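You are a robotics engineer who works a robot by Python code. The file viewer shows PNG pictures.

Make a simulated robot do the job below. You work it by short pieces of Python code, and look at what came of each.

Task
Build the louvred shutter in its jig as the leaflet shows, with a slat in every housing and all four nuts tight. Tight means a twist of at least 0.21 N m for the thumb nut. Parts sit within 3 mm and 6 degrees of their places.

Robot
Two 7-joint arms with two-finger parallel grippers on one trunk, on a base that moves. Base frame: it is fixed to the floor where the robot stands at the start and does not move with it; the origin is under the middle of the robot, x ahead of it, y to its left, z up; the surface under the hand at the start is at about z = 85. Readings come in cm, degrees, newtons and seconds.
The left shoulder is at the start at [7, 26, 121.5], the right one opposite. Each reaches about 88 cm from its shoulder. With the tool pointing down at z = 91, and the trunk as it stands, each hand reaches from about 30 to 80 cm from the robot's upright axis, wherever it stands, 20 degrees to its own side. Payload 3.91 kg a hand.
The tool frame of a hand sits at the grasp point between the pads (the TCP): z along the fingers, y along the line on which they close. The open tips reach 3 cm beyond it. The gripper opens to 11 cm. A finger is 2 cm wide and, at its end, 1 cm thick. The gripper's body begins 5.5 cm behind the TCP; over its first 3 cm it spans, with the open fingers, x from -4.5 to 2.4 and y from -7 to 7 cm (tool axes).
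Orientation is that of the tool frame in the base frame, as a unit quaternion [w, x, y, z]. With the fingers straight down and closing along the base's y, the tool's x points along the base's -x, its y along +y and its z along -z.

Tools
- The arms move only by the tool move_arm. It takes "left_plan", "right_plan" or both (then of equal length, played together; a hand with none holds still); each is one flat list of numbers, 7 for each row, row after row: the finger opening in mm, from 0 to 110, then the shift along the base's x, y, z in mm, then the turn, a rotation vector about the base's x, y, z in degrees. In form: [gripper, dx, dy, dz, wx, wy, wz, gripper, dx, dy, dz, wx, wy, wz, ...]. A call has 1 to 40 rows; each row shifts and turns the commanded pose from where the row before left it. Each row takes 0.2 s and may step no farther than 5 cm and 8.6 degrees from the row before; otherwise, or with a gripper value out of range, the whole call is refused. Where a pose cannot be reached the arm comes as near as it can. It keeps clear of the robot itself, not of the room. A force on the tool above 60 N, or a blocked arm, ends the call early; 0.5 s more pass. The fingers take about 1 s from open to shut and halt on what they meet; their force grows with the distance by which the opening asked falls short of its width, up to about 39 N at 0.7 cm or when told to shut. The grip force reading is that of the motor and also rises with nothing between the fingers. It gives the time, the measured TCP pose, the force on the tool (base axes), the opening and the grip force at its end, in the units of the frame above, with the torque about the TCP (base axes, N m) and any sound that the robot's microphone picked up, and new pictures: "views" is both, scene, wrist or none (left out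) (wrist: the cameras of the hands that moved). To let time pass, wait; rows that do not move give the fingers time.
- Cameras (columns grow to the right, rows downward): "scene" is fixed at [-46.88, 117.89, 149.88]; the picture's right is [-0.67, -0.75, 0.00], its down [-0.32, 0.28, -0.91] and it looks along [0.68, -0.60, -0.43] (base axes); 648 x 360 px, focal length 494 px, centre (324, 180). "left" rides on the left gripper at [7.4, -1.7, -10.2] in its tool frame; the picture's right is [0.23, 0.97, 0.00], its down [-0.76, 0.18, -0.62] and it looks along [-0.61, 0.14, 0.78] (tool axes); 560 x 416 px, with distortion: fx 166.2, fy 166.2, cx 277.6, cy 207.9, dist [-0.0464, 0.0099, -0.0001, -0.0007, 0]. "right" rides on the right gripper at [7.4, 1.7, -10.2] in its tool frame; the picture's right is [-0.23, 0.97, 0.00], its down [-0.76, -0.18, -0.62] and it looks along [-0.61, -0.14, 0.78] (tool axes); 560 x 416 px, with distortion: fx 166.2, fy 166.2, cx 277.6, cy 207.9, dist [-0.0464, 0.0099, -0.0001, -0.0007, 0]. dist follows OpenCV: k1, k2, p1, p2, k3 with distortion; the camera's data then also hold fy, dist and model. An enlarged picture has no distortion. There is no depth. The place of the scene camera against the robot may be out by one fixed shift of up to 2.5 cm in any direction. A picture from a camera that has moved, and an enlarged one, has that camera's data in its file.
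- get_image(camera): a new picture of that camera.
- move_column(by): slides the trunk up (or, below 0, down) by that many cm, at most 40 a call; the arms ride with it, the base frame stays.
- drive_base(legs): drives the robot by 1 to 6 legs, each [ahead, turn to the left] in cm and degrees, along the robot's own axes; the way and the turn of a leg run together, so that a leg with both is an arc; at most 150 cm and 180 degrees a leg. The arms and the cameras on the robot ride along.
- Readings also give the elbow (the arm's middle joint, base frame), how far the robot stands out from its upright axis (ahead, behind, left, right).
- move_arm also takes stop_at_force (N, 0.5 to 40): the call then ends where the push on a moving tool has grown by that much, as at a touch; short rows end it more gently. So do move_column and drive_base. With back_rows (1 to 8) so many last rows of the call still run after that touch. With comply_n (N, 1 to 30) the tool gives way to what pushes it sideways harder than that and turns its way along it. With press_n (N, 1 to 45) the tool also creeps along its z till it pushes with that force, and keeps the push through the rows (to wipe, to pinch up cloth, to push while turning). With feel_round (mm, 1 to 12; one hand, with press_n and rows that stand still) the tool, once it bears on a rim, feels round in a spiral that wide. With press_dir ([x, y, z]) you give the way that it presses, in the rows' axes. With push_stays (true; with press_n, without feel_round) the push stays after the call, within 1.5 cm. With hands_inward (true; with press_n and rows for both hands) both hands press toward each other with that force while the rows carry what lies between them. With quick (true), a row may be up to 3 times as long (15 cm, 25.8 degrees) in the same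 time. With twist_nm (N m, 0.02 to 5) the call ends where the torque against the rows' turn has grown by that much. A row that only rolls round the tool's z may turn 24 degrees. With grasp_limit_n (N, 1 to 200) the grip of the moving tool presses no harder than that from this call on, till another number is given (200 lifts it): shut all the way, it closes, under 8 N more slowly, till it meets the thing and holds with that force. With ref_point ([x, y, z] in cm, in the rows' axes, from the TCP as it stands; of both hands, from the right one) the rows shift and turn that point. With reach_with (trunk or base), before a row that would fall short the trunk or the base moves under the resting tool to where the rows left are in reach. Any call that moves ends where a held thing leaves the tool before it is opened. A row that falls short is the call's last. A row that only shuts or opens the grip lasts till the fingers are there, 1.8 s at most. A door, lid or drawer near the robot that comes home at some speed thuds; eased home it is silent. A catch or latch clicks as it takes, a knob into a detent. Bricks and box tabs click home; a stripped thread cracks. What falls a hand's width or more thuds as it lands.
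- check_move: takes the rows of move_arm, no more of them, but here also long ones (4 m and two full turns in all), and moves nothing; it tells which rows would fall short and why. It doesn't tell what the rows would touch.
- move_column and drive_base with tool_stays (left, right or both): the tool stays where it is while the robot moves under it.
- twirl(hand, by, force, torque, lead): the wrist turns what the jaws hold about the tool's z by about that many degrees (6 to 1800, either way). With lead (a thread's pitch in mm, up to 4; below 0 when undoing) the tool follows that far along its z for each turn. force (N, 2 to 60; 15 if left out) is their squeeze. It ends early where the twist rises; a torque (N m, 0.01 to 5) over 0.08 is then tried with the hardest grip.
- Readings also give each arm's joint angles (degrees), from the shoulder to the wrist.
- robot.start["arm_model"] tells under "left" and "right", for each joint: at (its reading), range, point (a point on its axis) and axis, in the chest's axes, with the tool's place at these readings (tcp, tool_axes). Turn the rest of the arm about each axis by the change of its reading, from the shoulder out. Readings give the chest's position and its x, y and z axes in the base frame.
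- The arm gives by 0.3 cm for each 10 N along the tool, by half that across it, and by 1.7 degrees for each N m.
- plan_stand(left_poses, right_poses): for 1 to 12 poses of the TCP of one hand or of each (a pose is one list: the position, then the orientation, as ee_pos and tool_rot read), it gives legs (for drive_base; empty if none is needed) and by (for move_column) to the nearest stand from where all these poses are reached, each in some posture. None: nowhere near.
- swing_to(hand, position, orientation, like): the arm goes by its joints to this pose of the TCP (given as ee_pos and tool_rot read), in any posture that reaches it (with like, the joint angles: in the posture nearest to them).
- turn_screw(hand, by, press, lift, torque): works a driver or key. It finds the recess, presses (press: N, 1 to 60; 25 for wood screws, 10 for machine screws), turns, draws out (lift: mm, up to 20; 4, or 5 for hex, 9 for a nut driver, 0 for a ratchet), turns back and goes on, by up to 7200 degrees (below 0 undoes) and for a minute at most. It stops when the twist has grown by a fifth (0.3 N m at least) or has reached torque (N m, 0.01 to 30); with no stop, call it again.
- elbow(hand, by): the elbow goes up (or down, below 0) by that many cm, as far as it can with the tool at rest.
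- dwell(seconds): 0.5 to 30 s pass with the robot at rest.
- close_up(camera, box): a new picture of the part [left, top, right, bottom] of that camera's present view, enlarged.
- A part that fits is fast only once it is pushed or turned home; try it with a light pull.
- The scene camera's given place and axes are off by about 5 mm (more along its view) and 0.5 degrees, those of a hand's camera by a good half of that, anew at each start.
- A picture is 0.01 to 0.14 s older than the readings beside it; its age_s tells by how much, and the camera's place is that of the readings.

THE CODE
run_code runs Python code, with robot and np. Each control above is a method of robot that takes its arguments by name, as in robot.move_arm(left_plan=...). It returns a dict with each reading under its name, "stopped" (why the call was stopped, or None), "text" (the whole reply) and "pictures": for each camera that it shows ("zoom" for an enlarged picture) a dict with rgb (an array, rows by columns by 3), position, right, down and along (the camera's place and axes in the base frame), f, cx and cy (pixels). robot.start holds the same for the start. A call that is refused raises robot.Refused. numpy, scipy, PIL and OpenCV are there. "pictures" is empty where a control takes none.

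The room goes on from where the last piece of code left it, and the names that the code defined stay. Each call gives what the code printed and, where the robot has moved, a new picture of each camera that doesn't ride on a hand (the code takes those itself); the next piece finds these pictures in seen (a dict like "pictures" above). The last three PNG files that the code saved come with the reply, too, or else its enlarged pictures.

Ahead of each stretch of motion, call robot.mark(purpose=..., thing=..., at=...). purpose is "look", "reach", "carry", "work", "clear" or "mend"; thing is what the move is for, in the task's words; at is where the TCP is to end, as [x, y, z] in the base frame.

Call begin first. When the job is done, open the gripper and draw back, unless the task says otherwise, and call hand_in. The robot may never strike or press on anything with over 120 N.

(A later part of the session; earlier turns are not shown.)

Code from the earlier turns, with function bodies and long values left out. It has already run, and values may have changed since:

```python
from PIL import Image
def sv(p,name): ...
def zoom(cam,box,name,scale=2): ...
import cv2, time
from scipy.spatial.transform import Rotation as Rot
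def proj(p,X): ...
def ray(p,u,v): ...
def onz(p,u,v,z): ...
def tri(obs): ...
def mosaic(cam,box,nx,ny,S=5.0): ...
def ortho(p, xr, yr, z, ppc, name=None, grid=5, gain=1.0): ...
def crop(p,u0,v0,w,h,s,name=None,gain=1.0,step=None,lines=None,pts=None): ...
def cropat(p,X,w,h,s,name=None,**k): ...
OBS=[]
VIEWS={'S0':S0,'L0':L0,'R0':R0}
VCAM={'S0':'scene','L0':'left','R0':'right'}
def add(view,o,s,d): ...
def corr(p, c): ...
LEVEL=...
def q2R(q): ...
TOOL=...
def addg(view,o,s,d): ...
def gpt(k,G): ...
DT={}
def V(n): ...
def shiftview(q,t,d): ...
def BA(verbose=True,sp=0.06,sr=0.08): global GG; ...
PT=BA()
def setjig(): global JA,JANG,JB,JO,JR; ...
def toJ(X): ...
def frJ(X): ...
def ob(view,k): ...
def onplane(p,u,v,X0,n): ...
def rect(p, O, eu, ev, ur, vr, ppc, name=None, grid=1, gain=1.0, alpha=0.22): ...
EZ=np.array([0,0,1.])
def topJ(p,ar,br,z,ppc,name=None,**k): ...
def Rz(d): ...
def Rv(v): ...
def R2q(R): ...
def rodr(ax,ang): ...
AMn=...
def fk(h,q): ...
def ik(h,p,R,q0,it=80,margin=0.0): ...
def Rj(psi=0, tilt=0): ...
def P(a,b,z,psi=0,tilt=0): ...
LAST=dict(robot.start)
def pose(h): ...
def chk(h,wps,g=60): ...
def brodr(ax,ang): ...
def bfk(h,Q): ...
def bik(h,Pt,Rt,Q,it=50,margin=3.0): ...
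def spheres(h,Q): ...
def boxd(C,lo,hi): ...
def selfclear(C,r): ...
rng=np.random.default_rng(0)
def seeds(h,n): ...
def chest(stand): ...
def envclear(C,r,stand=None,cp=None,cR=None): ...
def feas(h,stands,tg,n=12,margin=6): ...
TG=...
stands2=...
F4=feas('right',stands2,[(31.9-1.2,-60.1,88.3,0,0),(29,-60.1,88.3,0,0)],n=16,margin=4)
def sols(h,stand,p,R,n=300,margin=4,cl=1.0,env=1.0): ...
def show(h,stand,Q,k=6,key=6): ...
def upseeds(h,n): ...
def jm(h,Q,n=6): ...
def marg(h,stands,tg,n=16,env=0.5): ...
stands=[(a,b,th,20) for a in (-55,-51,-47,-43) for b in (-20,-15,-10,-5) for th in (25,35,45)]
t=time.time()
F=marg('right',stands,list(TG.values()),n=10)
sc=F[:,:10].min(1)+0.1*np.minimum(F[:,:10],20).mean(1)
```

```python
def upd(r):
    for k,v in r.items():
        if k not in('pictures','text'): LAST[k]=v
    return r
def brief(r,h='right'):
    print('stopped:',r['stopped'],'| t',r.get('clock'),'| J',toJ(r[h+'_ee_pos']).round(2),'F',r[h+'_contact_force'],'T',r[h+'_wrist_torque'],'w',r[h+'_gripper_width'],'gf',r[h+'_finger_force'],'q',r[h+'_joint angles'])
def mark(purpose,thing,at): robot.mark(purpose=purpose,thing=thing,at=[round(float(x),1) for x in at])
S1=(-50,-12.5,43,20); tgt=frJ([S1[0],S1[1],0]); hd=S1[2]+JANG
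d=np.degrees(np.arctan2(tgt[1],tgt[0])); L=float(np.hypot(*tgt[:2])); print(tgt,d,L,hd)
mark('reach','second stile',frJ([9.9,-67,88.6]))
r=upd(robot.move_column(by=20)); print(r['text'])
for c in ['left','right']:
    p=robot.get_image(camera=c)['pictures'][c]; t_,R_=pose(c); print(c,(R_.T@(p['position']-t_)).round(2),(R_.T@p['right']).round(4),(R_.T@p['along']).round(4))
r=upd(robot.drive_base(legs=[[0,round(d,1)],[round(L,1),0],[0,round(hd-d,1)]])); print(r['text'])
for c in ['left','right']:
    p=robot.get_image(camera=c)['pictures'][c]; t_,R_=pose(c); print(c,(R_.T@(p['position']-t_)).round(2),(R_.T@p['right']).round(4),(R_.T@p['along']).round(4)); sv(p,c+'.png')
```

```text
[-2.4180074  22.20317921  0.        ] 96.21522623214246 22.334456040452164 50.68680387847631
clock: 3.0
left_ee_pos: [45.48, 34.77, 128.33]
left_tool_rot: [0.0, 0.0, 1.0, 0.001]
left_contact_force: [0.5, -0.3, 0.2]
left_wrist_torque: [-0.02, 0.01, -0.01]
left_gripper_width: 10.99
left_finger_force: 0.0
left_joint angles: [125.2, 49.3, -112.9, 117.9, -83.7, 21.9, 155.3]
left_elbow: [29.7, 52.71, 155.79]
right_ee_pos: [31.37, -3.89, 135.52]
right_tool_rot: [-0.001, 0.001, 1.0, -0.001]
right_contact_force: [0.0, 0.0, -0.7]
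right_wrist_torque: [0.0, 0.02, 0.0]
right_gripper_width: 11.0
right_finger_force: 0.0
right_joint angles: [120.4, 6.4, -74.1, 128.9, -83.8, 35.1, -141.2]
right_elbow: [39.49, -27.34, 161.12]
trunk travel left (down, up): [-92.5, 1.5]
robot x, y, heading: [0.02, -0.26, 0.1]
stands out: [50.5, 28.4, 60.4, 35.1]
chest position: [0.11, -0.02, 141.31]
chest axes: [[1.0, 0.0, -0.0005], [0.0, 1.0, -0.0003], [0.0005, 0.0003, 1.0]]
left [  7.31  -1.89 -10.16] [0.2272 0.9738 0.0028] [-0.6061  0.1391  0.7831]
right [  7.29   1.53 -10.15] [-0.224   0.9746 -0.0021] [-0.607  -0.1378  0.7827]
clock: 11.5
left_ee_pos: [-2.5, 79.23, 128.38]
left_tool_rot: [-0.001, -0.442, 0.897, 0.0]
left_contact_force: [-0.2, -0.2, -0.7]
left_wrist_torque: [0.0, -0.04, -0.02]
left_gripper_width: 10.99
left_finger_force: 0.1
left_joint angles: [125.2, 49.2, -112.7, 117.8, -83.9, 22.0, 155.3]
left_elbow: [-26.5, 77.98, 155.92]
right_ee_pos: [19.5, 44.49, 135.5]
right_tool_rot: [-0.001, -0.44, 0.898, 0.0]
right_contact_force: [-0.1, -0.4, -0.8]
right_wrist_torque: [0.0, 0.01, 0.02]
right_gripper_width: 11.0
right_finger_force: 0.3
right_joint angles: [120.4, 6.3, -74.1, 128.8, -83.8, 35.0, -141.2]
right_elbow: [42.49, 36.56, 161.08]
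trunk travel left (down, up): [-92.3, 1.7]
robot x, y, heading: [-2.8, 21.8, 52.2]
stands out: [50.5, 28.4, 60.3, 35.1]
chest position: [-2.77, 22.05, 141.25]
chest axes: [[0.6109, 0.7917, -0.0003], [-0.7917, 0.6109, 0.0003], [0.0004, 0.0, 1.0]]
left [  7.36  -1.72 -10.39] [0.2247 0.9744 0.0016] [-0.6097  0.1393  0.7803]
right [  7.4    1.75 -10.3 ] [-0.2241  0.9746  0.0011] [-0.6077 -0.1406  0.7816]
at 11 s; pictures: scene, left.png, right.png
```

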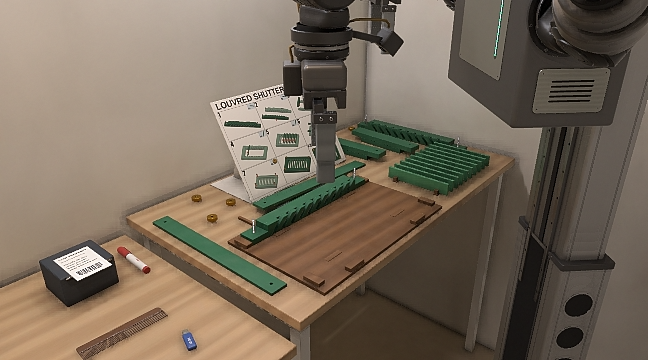

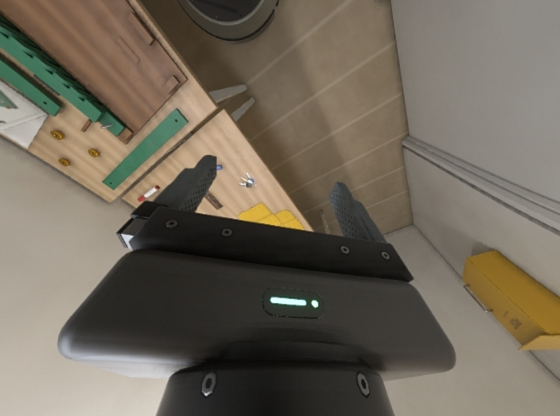

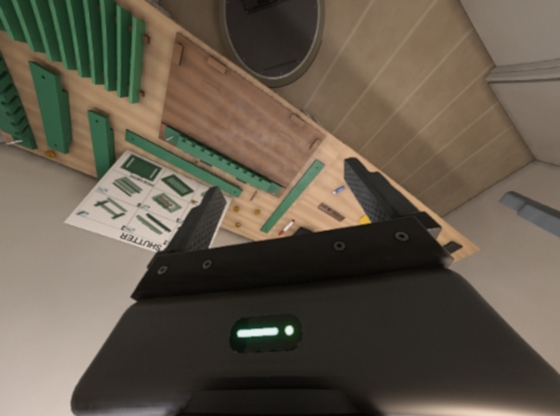

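```python
STAND=(toJ(LAST['chest position'])[0],toJ(LAST['chest position'])[1],np.degrees(np.arctan2(LAST['chest axes'][0][1],LAST['chest axes'][0][0]))-JANG,LAST['chest position'][2]-121.45); print(np.round(STAND,2))
def reg(name,view,cam):
    VIEWS[name]=view; VCAM[name]=cam
    if cam!='scene': TOOL[name]=pose(cam)
reg('R1',mosaic('right',[0,0,360,250],4,4),'right')
reg('L1',mosaic('left',[0,0,200,200],2,3),'left')
def hole(p,X,rad=0.38,thr=None,show=False):
    uv,z=proj(p,np.array(X,float)); R=int(max(8,rad*p['f']/z*2.6)); u0,v0=int(uv[0])-R,int(uv[1])-R
    if u0<0 or v0<0 or u0+2*R>=p['rgb'].shape[1] or v0+2*R>=p['rgb'].shape[0]: return None
    g=np.asarray(p['rgb'])[v0:v0+2*R+1,u0:u0+2*R+1].astype(np.float32).max(-1); g=cv2.resize(g,None,fx=4,fy=4,interpolation=cv2.INTER_CUBIC)
    bg=np.median(g); t=bg*0.68 if thr is None else bg*thr
    n,lab,stt,cen=cv2.connectedComponentsWithStats((g<t).astype(np.uint8)); best=None
    for i in range(1,n):
        x,y,w,h,A=stt[i]
        if x==0 or y==0 or x+w>=g.shape[1] or y+h>=g.shape[0] or A<60: continue
        dd=np.hypot(*(cen[i]-g.shape[0]/2))
        if best is None or dd<best[0]: best=(dd,i)
    if best is None: return None
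    cn=max(cv2.findContours((lab==best[1]).astype(np.uint8),cv2.RETR_EXTERNAL,cv2.CHAIN_APPROX_NONE)[0],key=len); hl=cv2.convexHull(cn); M=cv2.moments(hl)
    c=np.array([M['m10'],M['m01']])/M['m00']
    return np.array([u0,v0])+(c+0.5)/4-0.5, M['m00']/16
HOL={k:PT[k] for k in ['cAhL','cBhn','cBhf','r1hn','r2hn','nut1','nut2']}
HOL['r2hf']=frJ([24.18,-55.45,88.29]); HOL['nut3']=frJ([28.8,15.99,86.44]); HOL['nut4']=frJ([31.86,-60.14,86.44]); HOL['cAhR']=onz(V('S0'),*ob('S0','cAhR'),85.9); HOL['r1hf']=PT['r1hn']+22.5*np.cross(PT['r1nL']-PT['r1nR'],EZ)/np.linalg.norm(PT['r1nL']-PT['r1nR'])
for v in ['S0','L0','R0','R1','L1']:
    for k,X in HOL.items():
        h=hole(V(v),X)
        if h is not None:
            old=[(o[2],o[3]) for o in OBS if o[0]==v and o[1]==k]
            print(v,k,h[0].round(1),'pred err',(h[0]-proj(V(v),X)[0]).round(1),'area',round(h[1]),'manual',(h[0]-old[0]).round(1) if old else '')
topJ(V('R1'),(-30,40),(-78,35),85,12,'a.png',grid=5);
```

```text
[-50.37 -12.6   44.66  19.8 ]
S0 cAhL [738.1 686.6] pred err [-0.1  0. ] area 63 manual [-0.2 -0.1]
S0 cBhn [ 771.1 1091.9] pred err [-0.6  0. ] area 158 manual [-0.3  0.1]
S0 cBhf [240.3 783.2] pred err [-0.3 -0.4] area 80 manual [-0.1  0. ]
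S0 r1hn [1298.9  427. ] pred err [-0.5 -0.3] area 35 manual [-0.6  0. ]
S0 r2hn [1464.3  397.6] pred err [-0.4  0.1] area 29 manual [-0.2  0.1]
S0 nut1 [474.9 756.4] pred err [0.1 0.4] area 50 manual [0.1 0.4]
S0 nut2 [567.5 676.9] pred err [0.4 0.5] area 40 manual [0.3 0.5]
S0 r2hf [1216.1  323.9] pred err [-0.3 -0.1] area 24 manual [-0.4 -0.1]
S0 nut3 [395.9 657.7] pred err [0.  0.9] area 36 manual [-0.1  0.9]
S0 nut4 [1172.8  311.1] pred err [-0.2  0.6] area 10 manual [-0.2  0.6]
S0 cAhR [1193.6  494. ] pred err [-0. -0.] area 36 manual [-0. -0.]
L0 cBhn [2797.8  244.7] pred err [-0.1  0. ] area 820 manual [0.  0.2]
L0 cBhf [2047.4 1214.4] pred err [ 0.6 -0.6] area 87 manual [ 0.7 -0. ]
L0 r1hn [538.8 850.2] pred err [0.1 0.2] area 284 manual [0.2 0.2]
L0 r2hn [ 60.3 660.7] pred err [0.3 0.1] area 418 manual [0.3 0. ]
L0 nut1 [1965.8 1105.9] pred err [-0.4 -0.9] area 92 manual 
L0 nut2 [1775.6 1131. ] pred err [  2.3 -13.1] area 12 manual 
L0 r2hf [ 464.2 1149.7] pred err [-0.   0.2] area 118 manual 
L0 nut4 [ 497.5 1220.3] pred err [ 0.3 -0.3] area 52 manual 
L0 cAhR [840.5 888.8] pred err [-1.  0.] area 218 manual 
R0 cAhL [1987.6  899.4] pred err [-0.4  0.2] area 173 manual [-0.4  0.1]
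R0 r1hn [1004.7 1138.9] pred err [0.2 0. ] area 91 manual [-0.1 -0.1]
R0 r2hn [ 783.1 1126.8] pred err [ 0.  -0.5] area 93 manual [ 0.3 -0.2]
R0 nut1 [2243.6  907.3] pred err [-0.4 -0.1] area 97 manual [-0.4 -0. ]
R0 nut2 [1991.8 1013.2] pred err [-0.1 -0.7] area 73 manual [-0.2 -0.8]
R0 cAhR [1152.1 1094.6] pred err [-1.6  0.4] area 91 manual 
R1 cAhL [1240.6 1027. ] pred err [-1.1 -3.4] area 51 manual 
R1 cBhn [1652.4  903.9] pred err [-0.9 -3. ] area 69 manual 
R1 cBhf [1395.8 1213.7] pred err [-0.8 -2.5] area 26 manual 
R1 r1hn [507.7 651.8] pred err [-2.2 -4.3] area 124 manual 
R1 r2hn [224.4 419.3] pred err [-2.7 -5.9] area 194 manual 
R1 nut1 [1351.8 1131.3] pred err [-0.9 -3.3] area 22 manual 
R1 nut2 [1247.2 1115.7] pred err [-0.8 -3.7] area 24 manual 
R1 r2hf [285.1 776.1] pred err [-2.9 -4.3] area 91 manual 
R1 nut3 [1255.1 1197.1] pred err [-0.5 -3.2] area 16 manual 
R1 nut4 [251.9 826.5] pred err [-3.3 -4.4] area 47 manual 
R1 cAhR [704.2 749.4] pred err [-2.8 -4.6] area 89 manual 
L1 cAhL [228.9 556.7] pred err [1.7 0.1] area 187 manual 
L1 cBhn [934.  661.4] pred err [1.3 1.3] area 154 manual 
L1 cBhf [585.9 981.8] pred err [1.  0.5] area 66 manual 
L1 nut1 [485.5 824.5] pred err [ 1.6 -0.1] area 67 manual 
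L1 nut2 [285.6 727.7] pred err [ 2.3 -0.8] area 84 manual 
L1 nut3 [325.1 871.9] pred err [ 2.5 -0.4] area 58 manual
at 11 s; pictures: a.png
```

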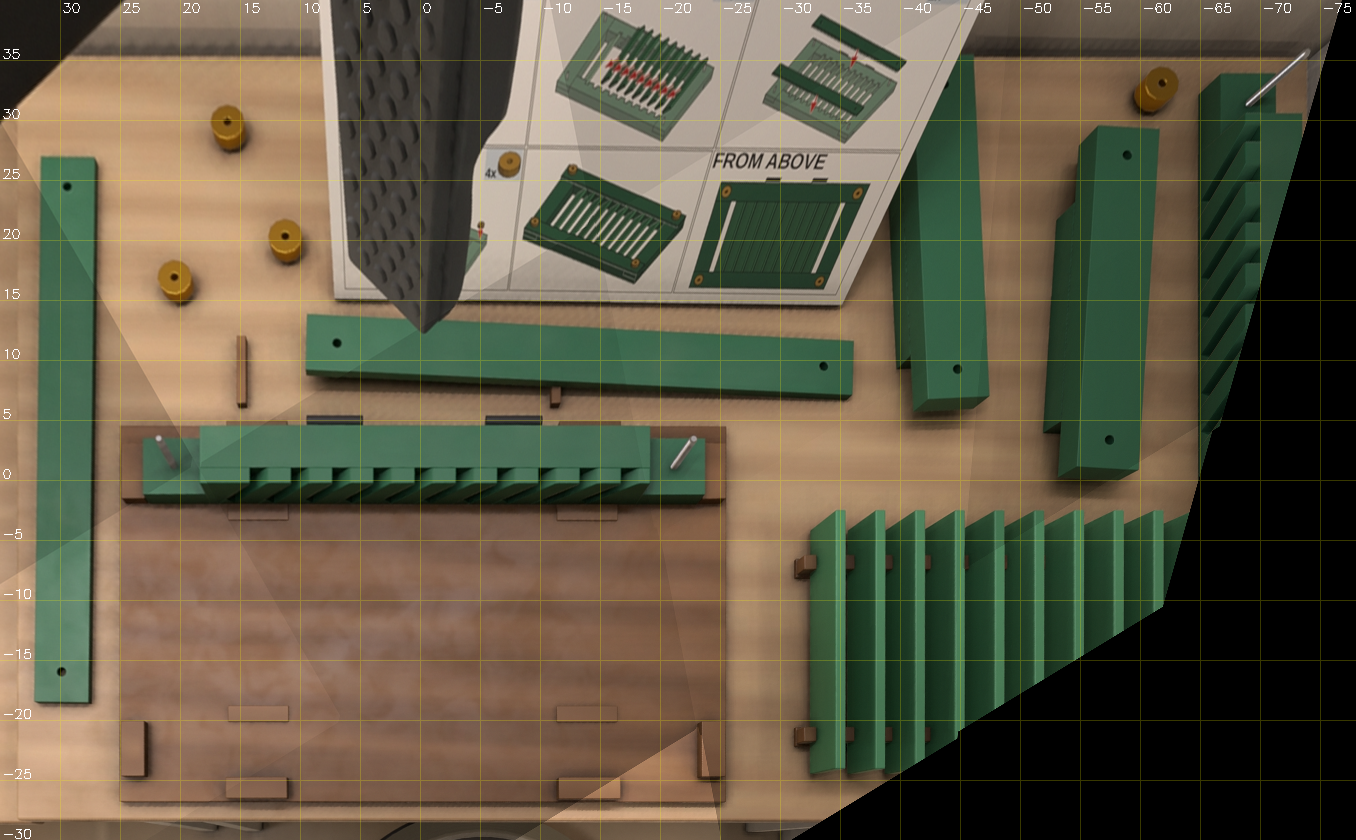

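```python
def setobs(v,k,uv):
    OBS[:]=[o for o in OBS if not(o[0]==v and o[1]==k)]; OBS.append((v,k,float(uv[0]),float(uv[1])))
for v in ['S0','L0','R0','R1','L1']:
    for k,X in HOL.items():
        if v=='L0' and k in('nut2',): continue
        h=hole(V(v),X)
        if h is not None: setobs(v,k,h[0])
OBS[:]=[o for o in OBS if not (o[1].startswith('sl') and o[1].endswith('f'))]
LEVEL[4]+=['r2hf']; LEVEL[5]+=['nut3','nut4']
PT=BA(False); setjig()
def montage(p,pts,name,R=18,s=5,cols=6,gain=1.3):
    cells=[];info={}
    for k,X in pts.items():
        uv,z=proj(p,np.array(X,float))
        if z<0 or not(0<uv[0]<p['rgb'].shape[1] and 0<uv[1]<p['rgb'].shape[0]): continue
        M=np.array([[s,0,R*s-s*uv[0]],[0,s,R*s-s*uv[1]]],float)
        im=cv2.warpAffine(np.asarray(p['rgb']).astype(np.uint8),M,(2*R*s,2*R*s),flags=cv2.INTER_CUBIC); im=np.clip(im.astype(float)*gain,0,255).astype(np.uint8)
        c=R*s
        for d in (1,-1):
            cv2.line(im,(c+d*6,c),(c+d*16,c),(255,0,0),1); cv2.line(im,(c,c+d*6),(c,c+d*16),(255,0,0),1)
        cv2.putText(im,k,(3,14),0,0.5,(255,255,0),1); cv2.rectangle(im,(0,0),(2*c-1,2*c-1),(0,0,0),1)
        info[k]=(uv,(len(cells)%cols*2*c+c,len(cells)//cols*2*c+c),s); cells.append(im)
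    while len(cells)%cols: cells.append(np.zeros_like(cells[0]))
    Image.fromarray(np.vstack([np.hstack(cells[i:i+cols]) for i in range(0,len(cells),cols)])).save(name); return info
ks=['TLn','TLf','TRn','TRf','t1','t10','sAL','sAR','sh1L','sh2R','lapRn','eRnR','eRfL','jigRn','sh4Rn','r1nL','r2nL','r2nR']
pts={k:PT[k] for k in ks}
for k,z in [('eLnL',86.82),('eLnR',86.82),('nLfL',86.82),('nRfR',86.82),('sh3Ln',86.03),('sBf',90.42)]: pts[k]=onz(V('S0'),*ob('S0',k),z)
mi=montage(V('R1'),pts,'a.png',R=20); mj=montage(V('L1'),pts,'b.png',R=20)
```

```text
scene [-0.39 -0.4   1.28  0.21  0.08  0.21]
left [ 0.12  0.32 -0.69 -0.31 -0.13  0.34]
right [-0.24 -0.19  0.21  0.09 -0.15  0.05]
G [ 2.35 -6.4   4.58  2.51  0.97  2.97  5.56] cost 23.225328765107232
L0 [-0.03 -0.03 -0.05 -0.03 -0.03 -0.02]
L1 [-0.   -0.02 -0.   -0.04  0.    0.01]
R0 [ 0.    0.01 -0.    0.04  0.04 -0.01]
R1 [ 0.03  0.05  0.06  0.04 -0.04  0.04]
jig [45.44 41.25  0.  ] 7.678
at 11 s; pictures: a.png, b.png
```

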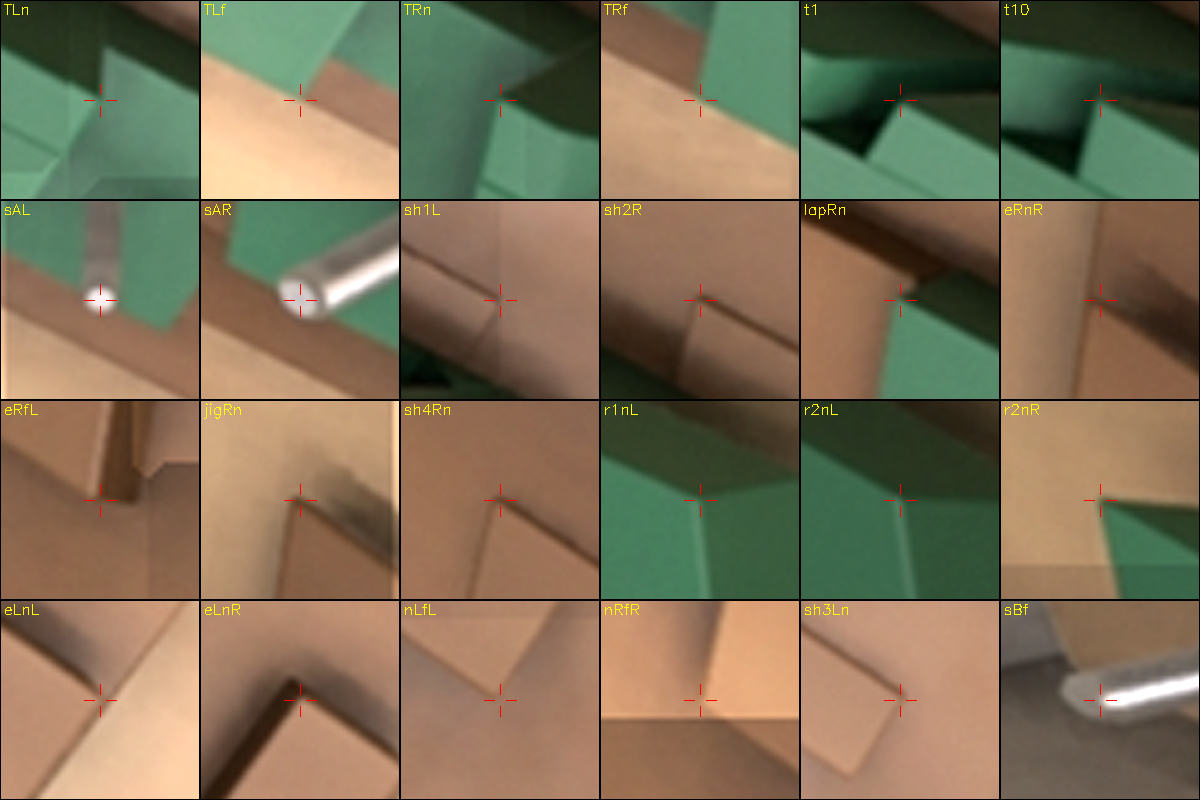

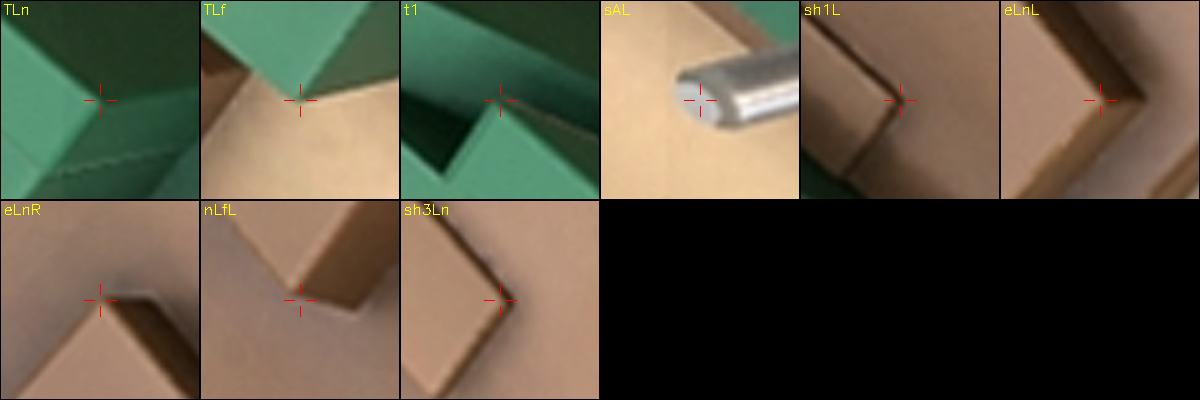

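```python
def pick(v,info,d):
    for k,(x,y) in d.items():
        uv,c,s=info[k]; setobs(v,k,uv+(np.array([x,y])-c)/s)
pick('R1',mi,dict(TLn=(100,98),TLf=(298,98),TRn=(497,102),TRf=(697,99),t1=(901,102),t10=(1099,102),sAL=(100,299),sAR=(297,299),sh1L=(500,300),sh2R=(698,300),lapRn=(898,300),eRnR=(1098,300),sh4Rn=(497,500),r1nL=(695,498),r2nL=(898,499),r2nR=(1099,500),eLnL=(103,699),eLnR=(298,696),nLfL=(497,695),sh3Ln=(902,696),sBf=(1078,693)))
pick('L1',mj,dict(TLn=(102,102),TLf=(299,98),t1=(496,102),sAL=(700,102),sh1L=(900,100),eLnL=(1102,100),eLnR=(102,299),nLfL=(296,291),sh3Ln=(508,302)))
MOUNT={}
for c,sg in (('left',-1),('right',1)):
    t_=np.array([7.35,1.716*sg,-10.22]); al=np.array([-7.35,-1.716*sg,9.45]); al/=np.linalg.norm(al); ri=np.array([-1.716*sg,7.35,0]); ri/=np.linalg.norm(ri); MOUNT[c]=(t_,np.stack([ri,np.cross(al,ri),al],1))
def toolfromcam(p,c):
    Rm=np.stack([p['right'],p['down'],p['along']],1); U,_,Vt=np.linalg.svd(Rm); R=U@Vt@MOUNT[c][1].T
    return p['position']-R@MOUNT[c][0],R
for n in ['L0','R0','L1','R1']:
    t_,R_=toolfromcam(VIEWS[n],VCAM[n]); print(n,(t_-TOOL[n][0]).round(2),np.degrees(Rot.from_matrix(R_@TOOL[n][1].T).as_rotvec()).round(2)); TOOL[n]=(t_,R_)
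TOOL['Sg']=TOOL['L0']
PT=BA(False); setjig()
for k in ['sBf','r2hn','r2hf','r1hn','nut1','nut2','nut3','nut4','cAhL','cAhR','cBhn','cBhf','sAL','sAR','TLn','eLnR','eRnL','nLfL','sh3Ln','sh4Rn']: print(k,toJ(PT[k]).round(2))
for k in ['sBn','sBnb','sBfb']: print(k,toJ(onz(V('S0'),*ob('S0',k),PT['sBf'][2] if k=='sBn' else 86.64)).round(2))
def campose(h):
    p=robot.get_image(camera=h)['pictures'][h]; return toolfromcam(p,h)
def rv(R): return np.degrees(Rot.from_matrix(R).as_rotvec())
def path(start,wps,g0,vmax=4.5,wmax=8.2,blend=0.0,ease=True):
    # wps: (pos,R,grip[,vmax]); returns poses of the rows, corners rounded over 'blend' cm
    Ps=[np.array(start[0],float)];Rs=[start[1]];Gs=[g0];cost=[0.]
    for w in wps:
        p,R,g=np.array(w[0],float),w[1],w[2]; vm=w[3] if len(w)>3 else vmax
        p0,R0,g0_=Ps[-1],Rs[-1],Gs[-1]; v=rv(R@R0.T); c=max(np.linalg.norm(p-p0)/vm,np.linalg.norm(v)/wmax,1e-3); n=max(2,int(c*20))
        for i in range(1,n+1):
            s=i/n; Ps.append(p0+(p-p0)*s); Rs.append(Rv(v*s)@R0); Gs.append(g0_+(g-g0_)*s); cost.append(cost[-1]+c/n)
    Ps=np.array(Ps);cost=np.array(cost);Gs=np.array(Gs); Qs=Rot.from_matrix(np.array(Rs)).as_quat()
    for i in range(1,len(Qs)):
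        if Qs[i]@Qs[i-1]<0: Qs[i]*=-1
    D=np.c_[Ps,Qs,Gs]; T=cost[-1]; ww=blend
    def at(s): return np.array([np.interp(s,cost,D[:,j]) for j in range(8)])
    N=int(np.ceil(T+(1.0 if ease and T>1.5 else 0)-1e-6)); out=[]
    u=np.ones(N)
    if ease and T>1.5 and N>2: u[0]=0.5;u[-1]=0.5
    ss=np.cumsum(u)/u.sum()*T
    for s in ss:
        w_=min(ww,s,T-s); x=np.mean([at(s+d) for d in np.linspace(-w_,w_,9)],0) if w_>0 else at(s)
        out.append((x[:3],Rot.from_quat(x[3:7]).as_matrix(),float(x[7])))
    return out
def rows(start,poses):
    p,R=start; o=[]
    for p2,R2,g in poses:
        o+=[round(float(np.clip(g,0,110)),1)]+[round(float(x),2) for x in (p2-p)*10]+[round(float(x),3) for x in rv(R2@R.T)]; p,R=p2,R2
    return o
def simq(h,poses,q0=None,stand=None):
    stand=stand or STAND; cp,cR=chest(stand); q=np.array(LAST[h+'_joint angles'] if q0 is None else q0,float); o=[]
    for p,R,g in poses:
        q,e=ik(h,cR.T@(p-cp),cR.T@R,q,margin=2); C,r=spheres(h,q[None]); o.append((q,e,selfclear(C,r)[0],envclear(C,r,stand)[0],toJ(cp+cR@C[0,3])))
    return o
def prq(o,step=3):
    for i in sorted(set(list(range(0,len(o),step))+[len(o)-1])): q,e,s,n,el=o[i]; print(i,q.round(0),'err %.2f self %.1f env %.1f'%(e,s,n),el.round(0))
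CMD={h:campose(h) for h in ('left','right')}; GR={'left':110,'right':110}
print(toJ(CMD['right'][0]))
wps=[(frJ([-12,-20,122]),Rj(-40),100),(frJ([0,-45,110]),Rj(-120),85),(frJ([9.9,-66,100]),Rj(-180),72)]
ps=path(CMD['right'],wps,110,blend=2); print(len(ps)); prq(simq('right',ps))
print(robot.check_move(right_plan=rows(CMD['right'],ps))['text'])
```

```text
L0 [ 0.11 -0.03 -0.14] [-0.22  0.01  0.03]
R0 [0.13 0.02 0.12] [0.08 0.04 0.14]
L1 [ 0.04 -0.01  0.18] [ 0.05 -0.12 -0.16]
R1 [-0.07 -0.01  0.07] [-0.06 -0.02  0.19]
scene [-0.45 -0.42  1.21  0.2   0.06  0.17]
left [ 0.08  0.32 -0.52 -0.27 -0.17  0.22]
right [-0.2  -0.    0.2   0.15 -0.13  0.01]
G [ 2.34 -6.4   4.58  2.52  0.97  2.98  5.56] cost 27.586125232857867
L0 [-0.03  0.03  0.1   0.06 -0.03 -0.05]
L1 [-0.03 -0.03 -0.   -0.03  0.03 -0.01]
R0 [ 0.   -0.03 -0.06  0.01  0.04 -0.01]
R1 [ 0.06  0.03 -0.01  0.03 -0.05  0.02]
jig [45.55 41.29  0.  ] 7.728
sBf [ 30.17 -67.38  90.2 ]
r2hn [  1.71 -54.15  88.26]
r2hf [ 24.2  -55.53  88.26]
r1hn [  7.27 -42.13  88.26]
nut1 [16.09 20.33 86.34]
nut2 [19.44 11.29 86.34]
nut3 [28.76 16.01 86.34]
nut4 [ 31.94 -60.31  86.33]
cAhL [10.14  6.99 87.16]
cAhR [  9.19 -33.01  85.81]
cBhn [-15.99  29.82  85.73]
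cBhf [24.02 29.37 85.73]
sAL [ 0.   20.01 91.34]
sAR [ -0.   -20.01  91.35]
TLn [-2.23 17.49 89.22]
eLnR [-24.66  22.61  86.78]
eRnL [-24.74 -22.55  86.78]
nLfL [-24.87  16.01  86.77]
sh3Ln [-20.14  16.01  86.02]
sh4Rn [-20.18 -15.91  85.99]
sBn [ -9.86 -67.44  90.2 ]
sBnb [-10.18 -67.05  86.64]
sBfb [ 29.75 -66.87  86.64]
[-25.45679055   6.66771349 135.57241535]
29
0 [ 120.    8.  -74.  132.  -82.   35. -135.] err 0.01 self 6.0 env 33.5 [ -3.  -5. 161.]
3 [ 166.   -3. -145.  142.   -6.   29. -120.] err 2.00 self 5.3 env 47.3 [-21. -15. 177.]
6 [ 151.   13. -145.  142.  -26.   31. -109.] err 6.90 self 8.1 env 39.1 [ -8. -17. 173.]
9 [ 140.   42. -145.  142.  -51.   28. -107.] err 9.57 self 13.2 env 26.6 [  4. -29. 162.]
12 [ 143.   77. -145.  142.  -78.   22. -109.] err 8.95 self 17.0 env 22.4 [  4. -46. 148.]
15 [ 132.   83. -145.  142.  -82.    5.  -90.] err 7.98 self 17.2 env 20.4 [  4. -48. 143.]
18 [ 83. 116. -93. 142. -82.  -5. -96.] err 0.13 self 16.7 env 7.8 [-12. -61. 143.]
21 [  86.  122. -103.  123.  -75.   -7.  -98.] err 0.00 self 16.2 env 6.4 [-16. -62. 142.]
24 [  89.  121. -112.   99.  -68.   -3.  -96.] err 0.00 self 16.2 env 6.5 [-15. -62. 140.]
27 [  97.  115. -125.   71.  -62.    6.  -91.] err 0.01 self 16.7 env 6.2 [-12. -61. 138.]
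28 [  99.  113. -129.   65.  -61.    9.  -90.] err 0.01 self 16.8 env 4.8 [-10. -60. 137.]
right hand would fall short: row 4, 5, 6, 7, 8, 9, 10, 11, 12, 13, 14, 15, 16, 17, 18, 19, 20, 21, 22, 23, 24, 25, 26, 27, 28, 29 (row 4: joint 4 at its end (1 is at the shoulder); short by 2.7 cm and 7.0 degrees; another posture of the arm reaches the last pose; with reach_with the robot looks for a place from which the rows are in reach)
at 11 s; pictures: scene
```

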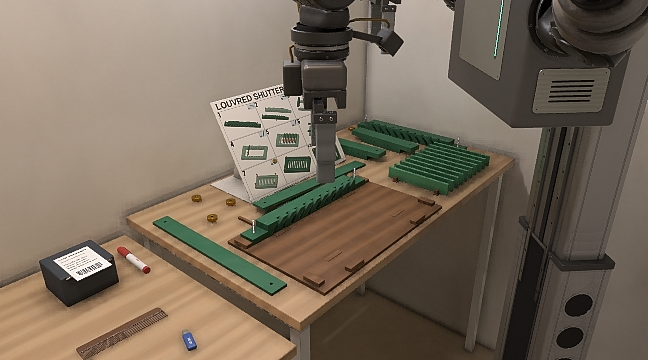

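```python
OBS[:]=[o for o in OBS if not(o[0]=='R1' and o[1]=='sBf')]
def estpose(h):
    a=campose(h); b=pose(h); return (a[0]+b[0])/2, Rv(rv(b[1]@a[1].T)/2)@a[1]
CMD={h:estpose(h) for h in ('left','right')}
for wps in [[(frJ([-10,-3,114]),Rj(-15),100),(frJ([2,-30,104]),Rj(-90),90),(frJ([9.9,-65.5,101]),Rj(-180),72)]]:
    ps=path(CMD['right'],wps,110,blend=2); print(len(ps)); prq(simq('right',ps))
    print(robot.check_move(right_plan=rows(CMD['right'],ps))['text'])
    w2=wps+[(frJ([9.9,-67,88.6]),Rj(-180),70),(frJ([9.9,-67,99]),Rj(-180),70),(frJ([0,-45,100]),Rj(-200),70),(frJ([-22.5,0,99]),Rj(-270),70),(frJ([-22.5,0,89.6]),Rj(-270),70)]
    print(chk('right',[(w[0],w[1]) for w in w2])['text'])
```

```text
29
0 [ 119.    8.  -76.  131.  -82.   33. -136.] err 0.01 self 6.7 env 33.3 [ -2.  -5. 161.]
3 [ 114.   18.  -92.  142.  -75.   19. -115.] err 0.02 self 8.9 env 28.1 [  3.  -9. 157.]
6 [ 130.   12. -145.  142.  -33.   -2. -109.] err 0.24 self 7.9 env 32.4 [ -1.  -9. 163.]
9 [ 118.   32. -145.  142.  -46.  -11. -100.] err 0.86 self 11.7 env 23.5 [  8. -18. 154.]
12 [ 113.   56. -145.  142.  -57.  -17.  -96.] err 0.73 self 15.2 env 21.3 [ 10. -33. 148.]
15 [ 114.   81. -145.  137.  -65.  -19.  -96.] err 0.01 self 17.2 env 21.6 [  5. -47. 142.]
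18 [ 120.  105. -138.  126.  -78.  -17. -100.] err 0.00 self 17.1 env 12.2 [ -5. -57. 135.]
21 [ 115.  117. -126.  112.  -82.  -15. -101.] err 0.00 self 16.5 env 8.7 [-12. -60. 133.]
24 [ 114.  122. -120.   93.  -81.  -13. -100.] err 0.00 self 16.1 env 7.8 [-15. -61. 133.]
27 [ 115.  119. -120.   67.  -78.   -8.  -99.] err 0.01 self 16.3 env 5.8 [-13. -60. 133.]
28 [ 115.  118. -121.   61.  -77.   -6.  -99.] err 0.00 self 16.4 env 4.5 [-12. -60. 133.]
right hand would fall short: row 11, 12 (row 11: joint 3, 4 at its end (1 is at the shoulder); short by 3.4 cm and 8.0 degrees; another posture of the arm reaches the last pose; with reach_with the robot looks for a place from which the rows are in reach)
right hand would fall short: row 2, 7 (row 2: joint 3, 4 at its end (1 is at the shoulder); short by 24.2 cm and 58.0 degrees; another posture of the arm reaches the last pose; with reach_with the robot looks for a place from which the rows are in reach)
at 11 s; pictures: scene
```

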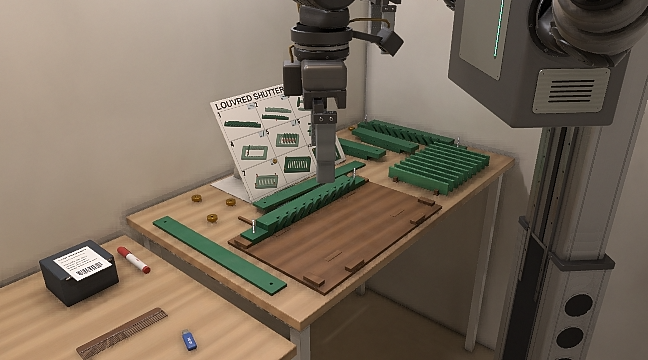

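```python
def mmap(h,stand,z,aa,bb,tilt=0,n=8):
    tg=[(a,b,z,0 if tilt else 45,tilt) for a in aa for b in bb]; F=marg(h,[stand],tg,n=n,env=-50).reshape(len(aa),len(bb))
    print('z',z,'tilt',tilt,np.round(stand,1)); print('    '+' '.join('%3d'%b for b in bb[::-1]))
    for i in range(len(aa))[::-1]: print('%3d '%aa[i]+' '.join('%3s'%('%d'%v if v>=0 else '.') for v in F[i,::-1]))
aa=[-22.5,-17,-14,-11,-5,0,5,10];bb=list(range(-60,25,5))
for z in (90,94,97,101): mmap('right',STAND,z,aa,bb)
mmap('right',STAND,94,[-14,-11],bb,tilt=20)
mmap('right',STAND,94,[-14,-11],bb,tilt=45)
```

```text
z 90 tilt 0 [-50.4 -12.6  44.7  19.8]
     20  15  10   5   0  -5 -10 -15 -20 -25 -30 -35 -40 -45 -50 -55 -60
 10   .  25  27  28  28  25  31  32  32  36  40  43  48  53  57  42  58
  5  24  24  28  28  29  24  26  31  32  37  36  38  40  44  49  54  46
  0  25  27  26  25  28  24  29  30  28  27  24  30  33  36  41  24  41
 -5  24  25  25  24  27  26  27  26  24  22  22  24  24  30  30  42  43
-11  22  25  24  25  25  24  24  19  17  16  16  18  20  24  30  24  25
-14  20  25  24  24  24  24  20  17  12  13  12  15  18  22  28  25  25
-17  19  24  24  24  24  18  18  15  12  11  11  13  16  18  26  33  24
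-22  14  18  19  20  18  18  14  12   6   8   9  11  14  18  25  24  36
z 94 tilt 0 [-50.4 -12.6  44.7  19.8]
     20  15  10   5   0  -5 -10 -15 -20 -25 -30 -35 -40 -45 -50 -55 -60
 10  24  24  27  26  26  27  26  24  31  33  35  37  44  38  25  24  51
  5  24  24  24  24  24  24  24  26  30  24  31  32  35  38  43  48  24
  0  25  24  26  24  25  24  25  26  24  22  22  24  27  31  36  42  24
 -5  24  25  25  24  24  24  23  19  16  15  15  17  20  24  29  36  24
-11  22  25  24  24  24  22  16  12   9   8   9  10  12  18  24  24  33
-14  20  24  24  24  18  18  13   9   6   6   6   8  11  14  18  24  25
-17  19  24  24  23  18  18  12   7   4   3   4   6   9  13  18  25  25
-22  14  18  20  21  18  12   9   0   0   0   1   3   6  12  18  25  24
z 97 tilt 0 [-50.4 -12.6  44.7  19.8]
     20  15  10   5   0  -5 -10 -15 -20 -25 -30 -35 -40 -45 -50 -55 -60
 10  18  24  24  25  24  26  24  24  24  28  30  33  38  24  47  35  28
  5  24  24  26  24  24  24  24  24  24  24  27  28  31  34  39  44  42
  0  24  24  25  24  24  24  24  19  19  18  18  20  23  27  32  24  24
 -5  25  24  24  24  24  24  18  14  12  10  11  12  16  20  26  24  24
-11  23  24  24  24  20  17   9   6   4   3   3   6   9  14  19  25  24
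-14  20  24  24  24  18  12   8   4   1   0   1   3   6  11  18  24  33
-17  19  24  24  18  18  12   6   1   .   .   .   1   4   9  12  18  24
-22  15  18  19  20  17   9   3   .   .   .   .   .   1   6  12  18  24
z 101 tilt 0 [-50.4 -12.6  44.7  19.8]
     20  15  10   5   0  -5 -10 -15 -20 -25 -30 -35 -40 -45 -50 -55 -60
 10  22  24  24  24  24  24  24  24  24  24  24  26  27  39  42  40  38
  5  24  24  24  24  24  24  24  24  22  21  22  24  26  30  35  38  38
  0  24  24  24  24  24  24  19  16  13  12  12  14  18  22  28  34  31
 -5  24  24  24  24  24  18  13   8   6   4   4   7  10  15  21  27  24
-11  24  24  24  24  18  11   5   0   .   .   .   0   3   8  15  18  24
-14  21  24  24  21  16   8   1   .   .   .   .   .   1   6  12  12  24
-17  18  24  24  18  12   6   0   .   .   .   .   .   .   4  10  18  24
-22  12  18  19  18  10   3   .   .   .   .   .   .   .   0   6  12   1
z 94 tilt 20 [-50.4 -12.6  44.7  19.8]
     20  15  10   5   0  -5 -10 -15 -20 -25 -30 -35 -40 -45 -50 -55 -60
-11  36  30  35  28  22  17  13  11  10  11  13  17  22  28  25  24   6
-14  34  33  31  26  19  14  10   8   8   8  11  12  19  26  27  32  24
z 94 tilt 45 [-50.4 -12.6  44.7  19.8]
     20  15  10   5   0  -5 -10 -15 -20 -25 -30 -35 -40 -45 -50 -55 -60
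-11  46  38  32  26  22  20  18  18  20  22  26  32  32  24   6  12   6
-14  43  36  29  24  20  18  16  16  18  20  24  30  24  24  18  12   6
at 11 s; pictures: none, as the robot has not moved
```

```python
def go(h,wps,blend=1.5,check=True,vmax=4.5,wmax=8.2,ease=True,pad=0,**kw):
    ps=path(CMD[h],wps,GR[h],blend=blend,vmax=vmax,wmax=wmax,ease=ease); ps+= [ps[-1]]*pad; rw=rows(CMD[h],ps)
    assert len(ps)<=40,len(ps)
    if check:
        c=robot.check_move(**{h+'_plan':rw})['text']
        if 'short' in c: print('NOT MOVED',c); return None
    r=upd(robot.move_arm(**{h+'_plan':rw},**kw)); GR[h]=ps[-1][2]
    CMD[h]=(ps[-1][0],ps[-1][1]) if r['stopped'] is None else estpose(h)
    brief(r,h); 
    extra=[l for l in r['text'].split('\n') if not any(l.startswith(s) for s in ('left_','right_','clock','trunk','robot x','stands','chest'))]
    if extra: print(' | '.join(extra))
    return r
wps=[(frJ([-9,6,111]),Rj(-20),100),(frJ([6,-18,99.5]),Rj(-85),90),(frJ([9.9,-65.5,99.5]),Rj(-180),72)]
ps=path(CMD['right'],wps,110,blend=2); print(len(ps)); prq(simq('right',ps))
w2=wps+[(frJ([9.9,-67,88.6]),Rj(-180),70),(frJ([9.9,-67,96.5]),Rj(-180),70),(frJ([3,-40,96.5]),Rj(-220),70),(frJ([-6,-10,96.5]),Rj(-260),70),(frJ([-22.5,0,95]),Rj(-270),70),(frJ([-22.5,0,89.6]),Rj(-270),70)]
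c=chk('right',[(w[0],w[1]) for w in w2])['text']; print(c)
if 'short' not in c:
    mark('reach','second stile',frJ([9.9,-67,88.6]))
    r=go('right',wps,blend=2,views='wrist')
    if r: sv(r['pictures']['right'],'a.png'); print(r['right_elbow'],toJ(r['right_elbow']))
```

```text
29
0 [ 119.    7.  -77.  130.  -82.   33. -137.] err 0.02 self 6.9 env 33.6 [ -3.  -5. 161.]
3 [ 109.   14.  -88.  133.  -82.   18. -121.] err 0.00 self 8.3 env 28.6 [  2.  -6. 153.]
6 [  98.   21.  -98.  127.  -82.    3. -112.] err 0.00 self 9.7 env 24.9 [  6.  -8. 146.]
9 [  90.   32. -103.  125.  -79.   -8. -102.] err 0.00 self 11.6 env 21.8 [  9. -15. 140.]
12 [  84.   49. -106.  125.  -75.  -15.  -95.] err 0.00 self 14.1 env 20.3 [ 11. -26. 138.]
15 [  78.   66. -108.  120.  -67.  -18.  -94.] err 0.00 self 16.0 env 22.1 [  9. -37. 137.]
18 [  74.   82. -109.  117.  -59.  -17.  -91.] err 0.00 self 17.2 env 19.6 [  4. -47. 138.]
21 [  72.   97. -111.  111.  -52.  -11.  -88.] err 0.00 self 17.4 env 14.0 [ -2. -55. 141.]
24 [  71.  106. -116.   97.  -45.    0.  -84.] err 0.00 self 17.2 env 10.6 [ -7. -58. 143.]
27 [  73.  108. -125.   76.  -40.   16.  -75.] err 0.01 self 17.1 env 7.3 [ -8. -59. 142.]
28 [  75.  107. -128.   71.  -39.   19.  -74.] err 0.00 self 17.1 env 5.3 [ -7. -59. 142.]
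every row is in reach
stopped: None | t 18.1 | J [ 10.1  -65.44  99.4 ] F [0.0, 0.2, 0.7] T [0.0, 0.0, -0.03] w 7.23 gf 0.0 q [88.6, 108.4, -132.5, 67.2, -48.7, 16.1, -80.9]
right joints allow a turn about the tool's z of: [280.0, -110.0]
[44.99, -18.51, 139.86] [ -8.5977709  -59.18358522 139.86      ]
at 18 s; pictures: scene, a.png
```

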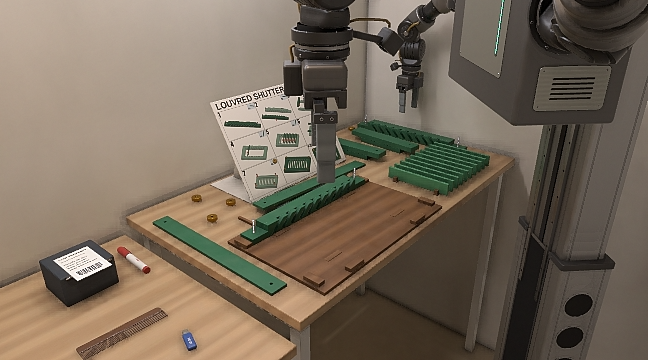

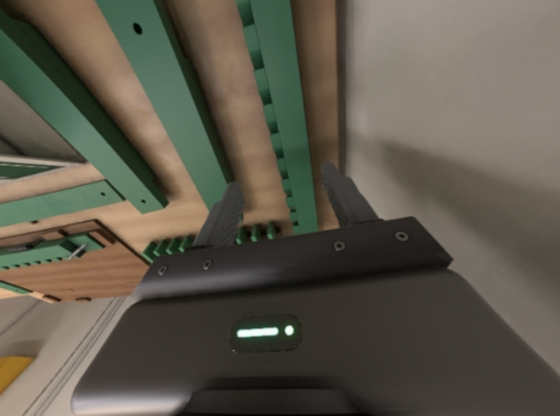

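```python
def reg(name,view,cam):
    VIEWS[name]=view; VCAM[name]=cam
    if cam!='scene':
        a=toolfromcam(view,cam); b=pose(cam); TOOL[name]=a; DT[name]=np.r_[(b[0]-a[0])/2,rv(b[1]@a[1].T)/2]
reg('R2',mosaic('right',[0,0,400,300],4,4),'right')
for k in ['r2hf','r1hn','cAhR','r2hn']:
    h=hole(V('R2'),PT[k]); 
    if h is not None: print(k,(h[0]-proj(V('R2'),PT[k])[0]).round(1),h[1])
topJ(V('R2'),(-14,30),(-78,-38),88.26,24,'a.png',grid=2,gain=1.3)
mi=montage(V('R2'),{k:PT[k] for k in ['r2hf','r1hn','cAhR','r1nL','r1nR','sAR','TRn','TRf','lapRn','sh2R','t10','t9']},'b.png',R=25,s=4)
```

```text
r1hn [-0.5  6.4] 373.71875
cAhR [1.6 5.1] 346.875
r2hn [16.2 19.6] 22.125
at 18 s; pictures: a.png, b.png
```

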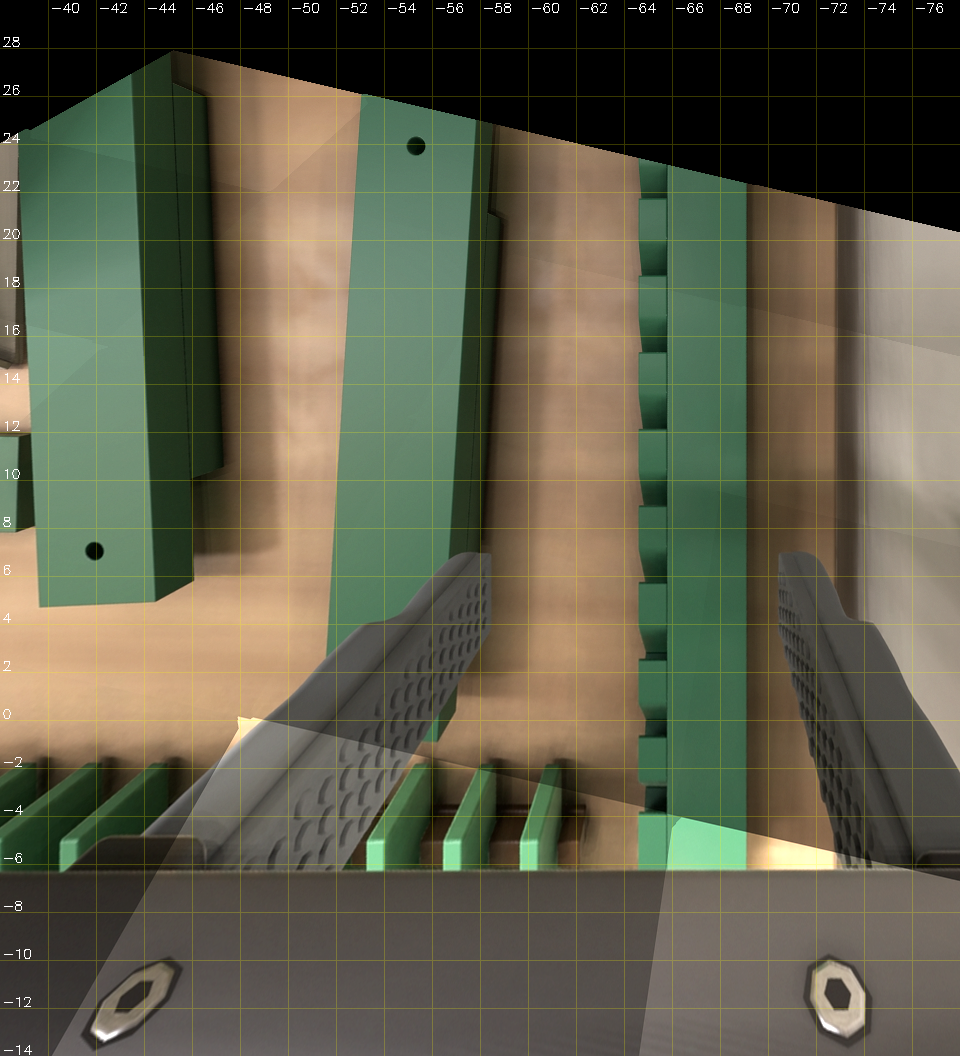

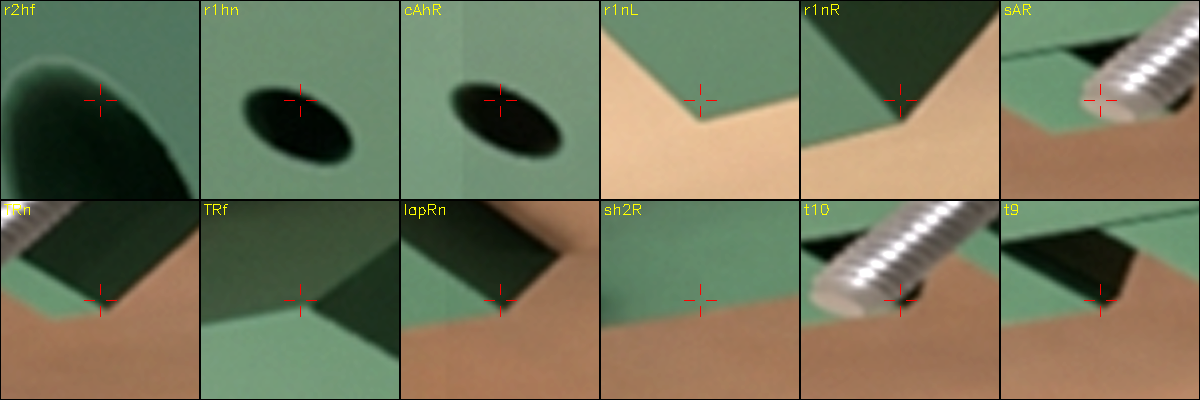

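```python
for k,rad in [('r2hf',0.9),('r1hn',0.5),('cAhR',0.7)]:
    h=hole(V('R2'),PT[k],rad=rad); print(k,(h[0]-proj(V('R2'),PT[k])[0]).round(1),h[1]); setobs('R2',k,h[0])
pick('R2',mi,dict(r1nL=(700,122),r1nR=(903,123),sAR=(1111,108),TRn=(108,310),TRf=(308,307),lapRn=(505,310),t9=(1108,308)))
PT=BA(False); setjig()
for k in ['r2hn','r2hf','r1hn','sAL','sAR','TLn','TRn','cBhn','eLnR','eRnL','nLfL','sh3Ln','sh4Rn']: print(k,toJ(PT[k]).round(2))
def edges(p,O,eu,ev,u0,vs,half=0.5,ppc=100,wid=0.3,pol=0,ch=None):
    # strongest step along eu near u0, for each v in vs (plane through O)
    out=[]
    for v in vs:
        im=rect(p,O,eu,ev,(u0-half,u0+half),(v-wid/2,v+wid/2),ppc,grid=0).astype(np.float32).mean(0)
        im=cv2.GaussianBlur(im[None],(0,0),1.5)[0]; d=np.gradient(im,axis=0)
        s=np.linalg.norm(d,axis=1) if ch is None else d@np.array(ch,float)*(pol or 1)
        i=int(np.argmax(s[2:-2]))+2; den=s[i-1]-2*s[i]+s[i+1]; o=0.5*(s[i-1]-s[i+1])/den if den<0 else 0
        out.append(u0-half+(i+o)/ppc)
    return np.array(out)
zt_=PT['r2hf'][2]; O=frJ([0,0,zt_]); vs=[-4.8,0,5,10,15,20]
print('outer',edges(V('R2'),O,JB,JA,-69.2,vs).round(2)); print('groove back',edges(V('R2'),O,JB,JA,-65.95,[-3.2,-0.3,3,6.3,9.5,12.7,15.9,19],half=0.4).round(2))
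print('inner',edges(V('R2'),O,JB,JA,-64.75,[-4.8,-1.3,1.9,5.1,8.3,11.5,14.7,17.9,21],half=0.4).round(2))
print('tips',[edges(V('R2'),O,JA,JB,-3.7+3.194*i,[-65.3],half=0.45).round(2)[0] for i in range(9)])
for k in ['sBn','sBf']: print(k,toJ(onz(V('S0'),*ob('S0',k),zt_+2.12)).round(2))
t_,R_=TOOL['R2']; print('tool',toJ(t_+DT['R2'][:3]).round(2),'cmd',toJ(CMD['right'][0]).round(2),'rot err',rv(Rv(DT['R2'][3:])@R_@CMD['right'][1].T).round(2))
```

```text
Traceback (most recent call last):
  File "code39", line 2, in <module>
    h=hole(V('R2'),PT[k],rad=rad); print(k,(h[0]-proj(V('R2'),PT[k])[0]).round(1),h[1]); setobs('R2',k,h[0])
                                            ~^^^
TypeError: 'NoneType' object is not subscriptable
at 18 s; pictures: none, as the robot has not moved
```

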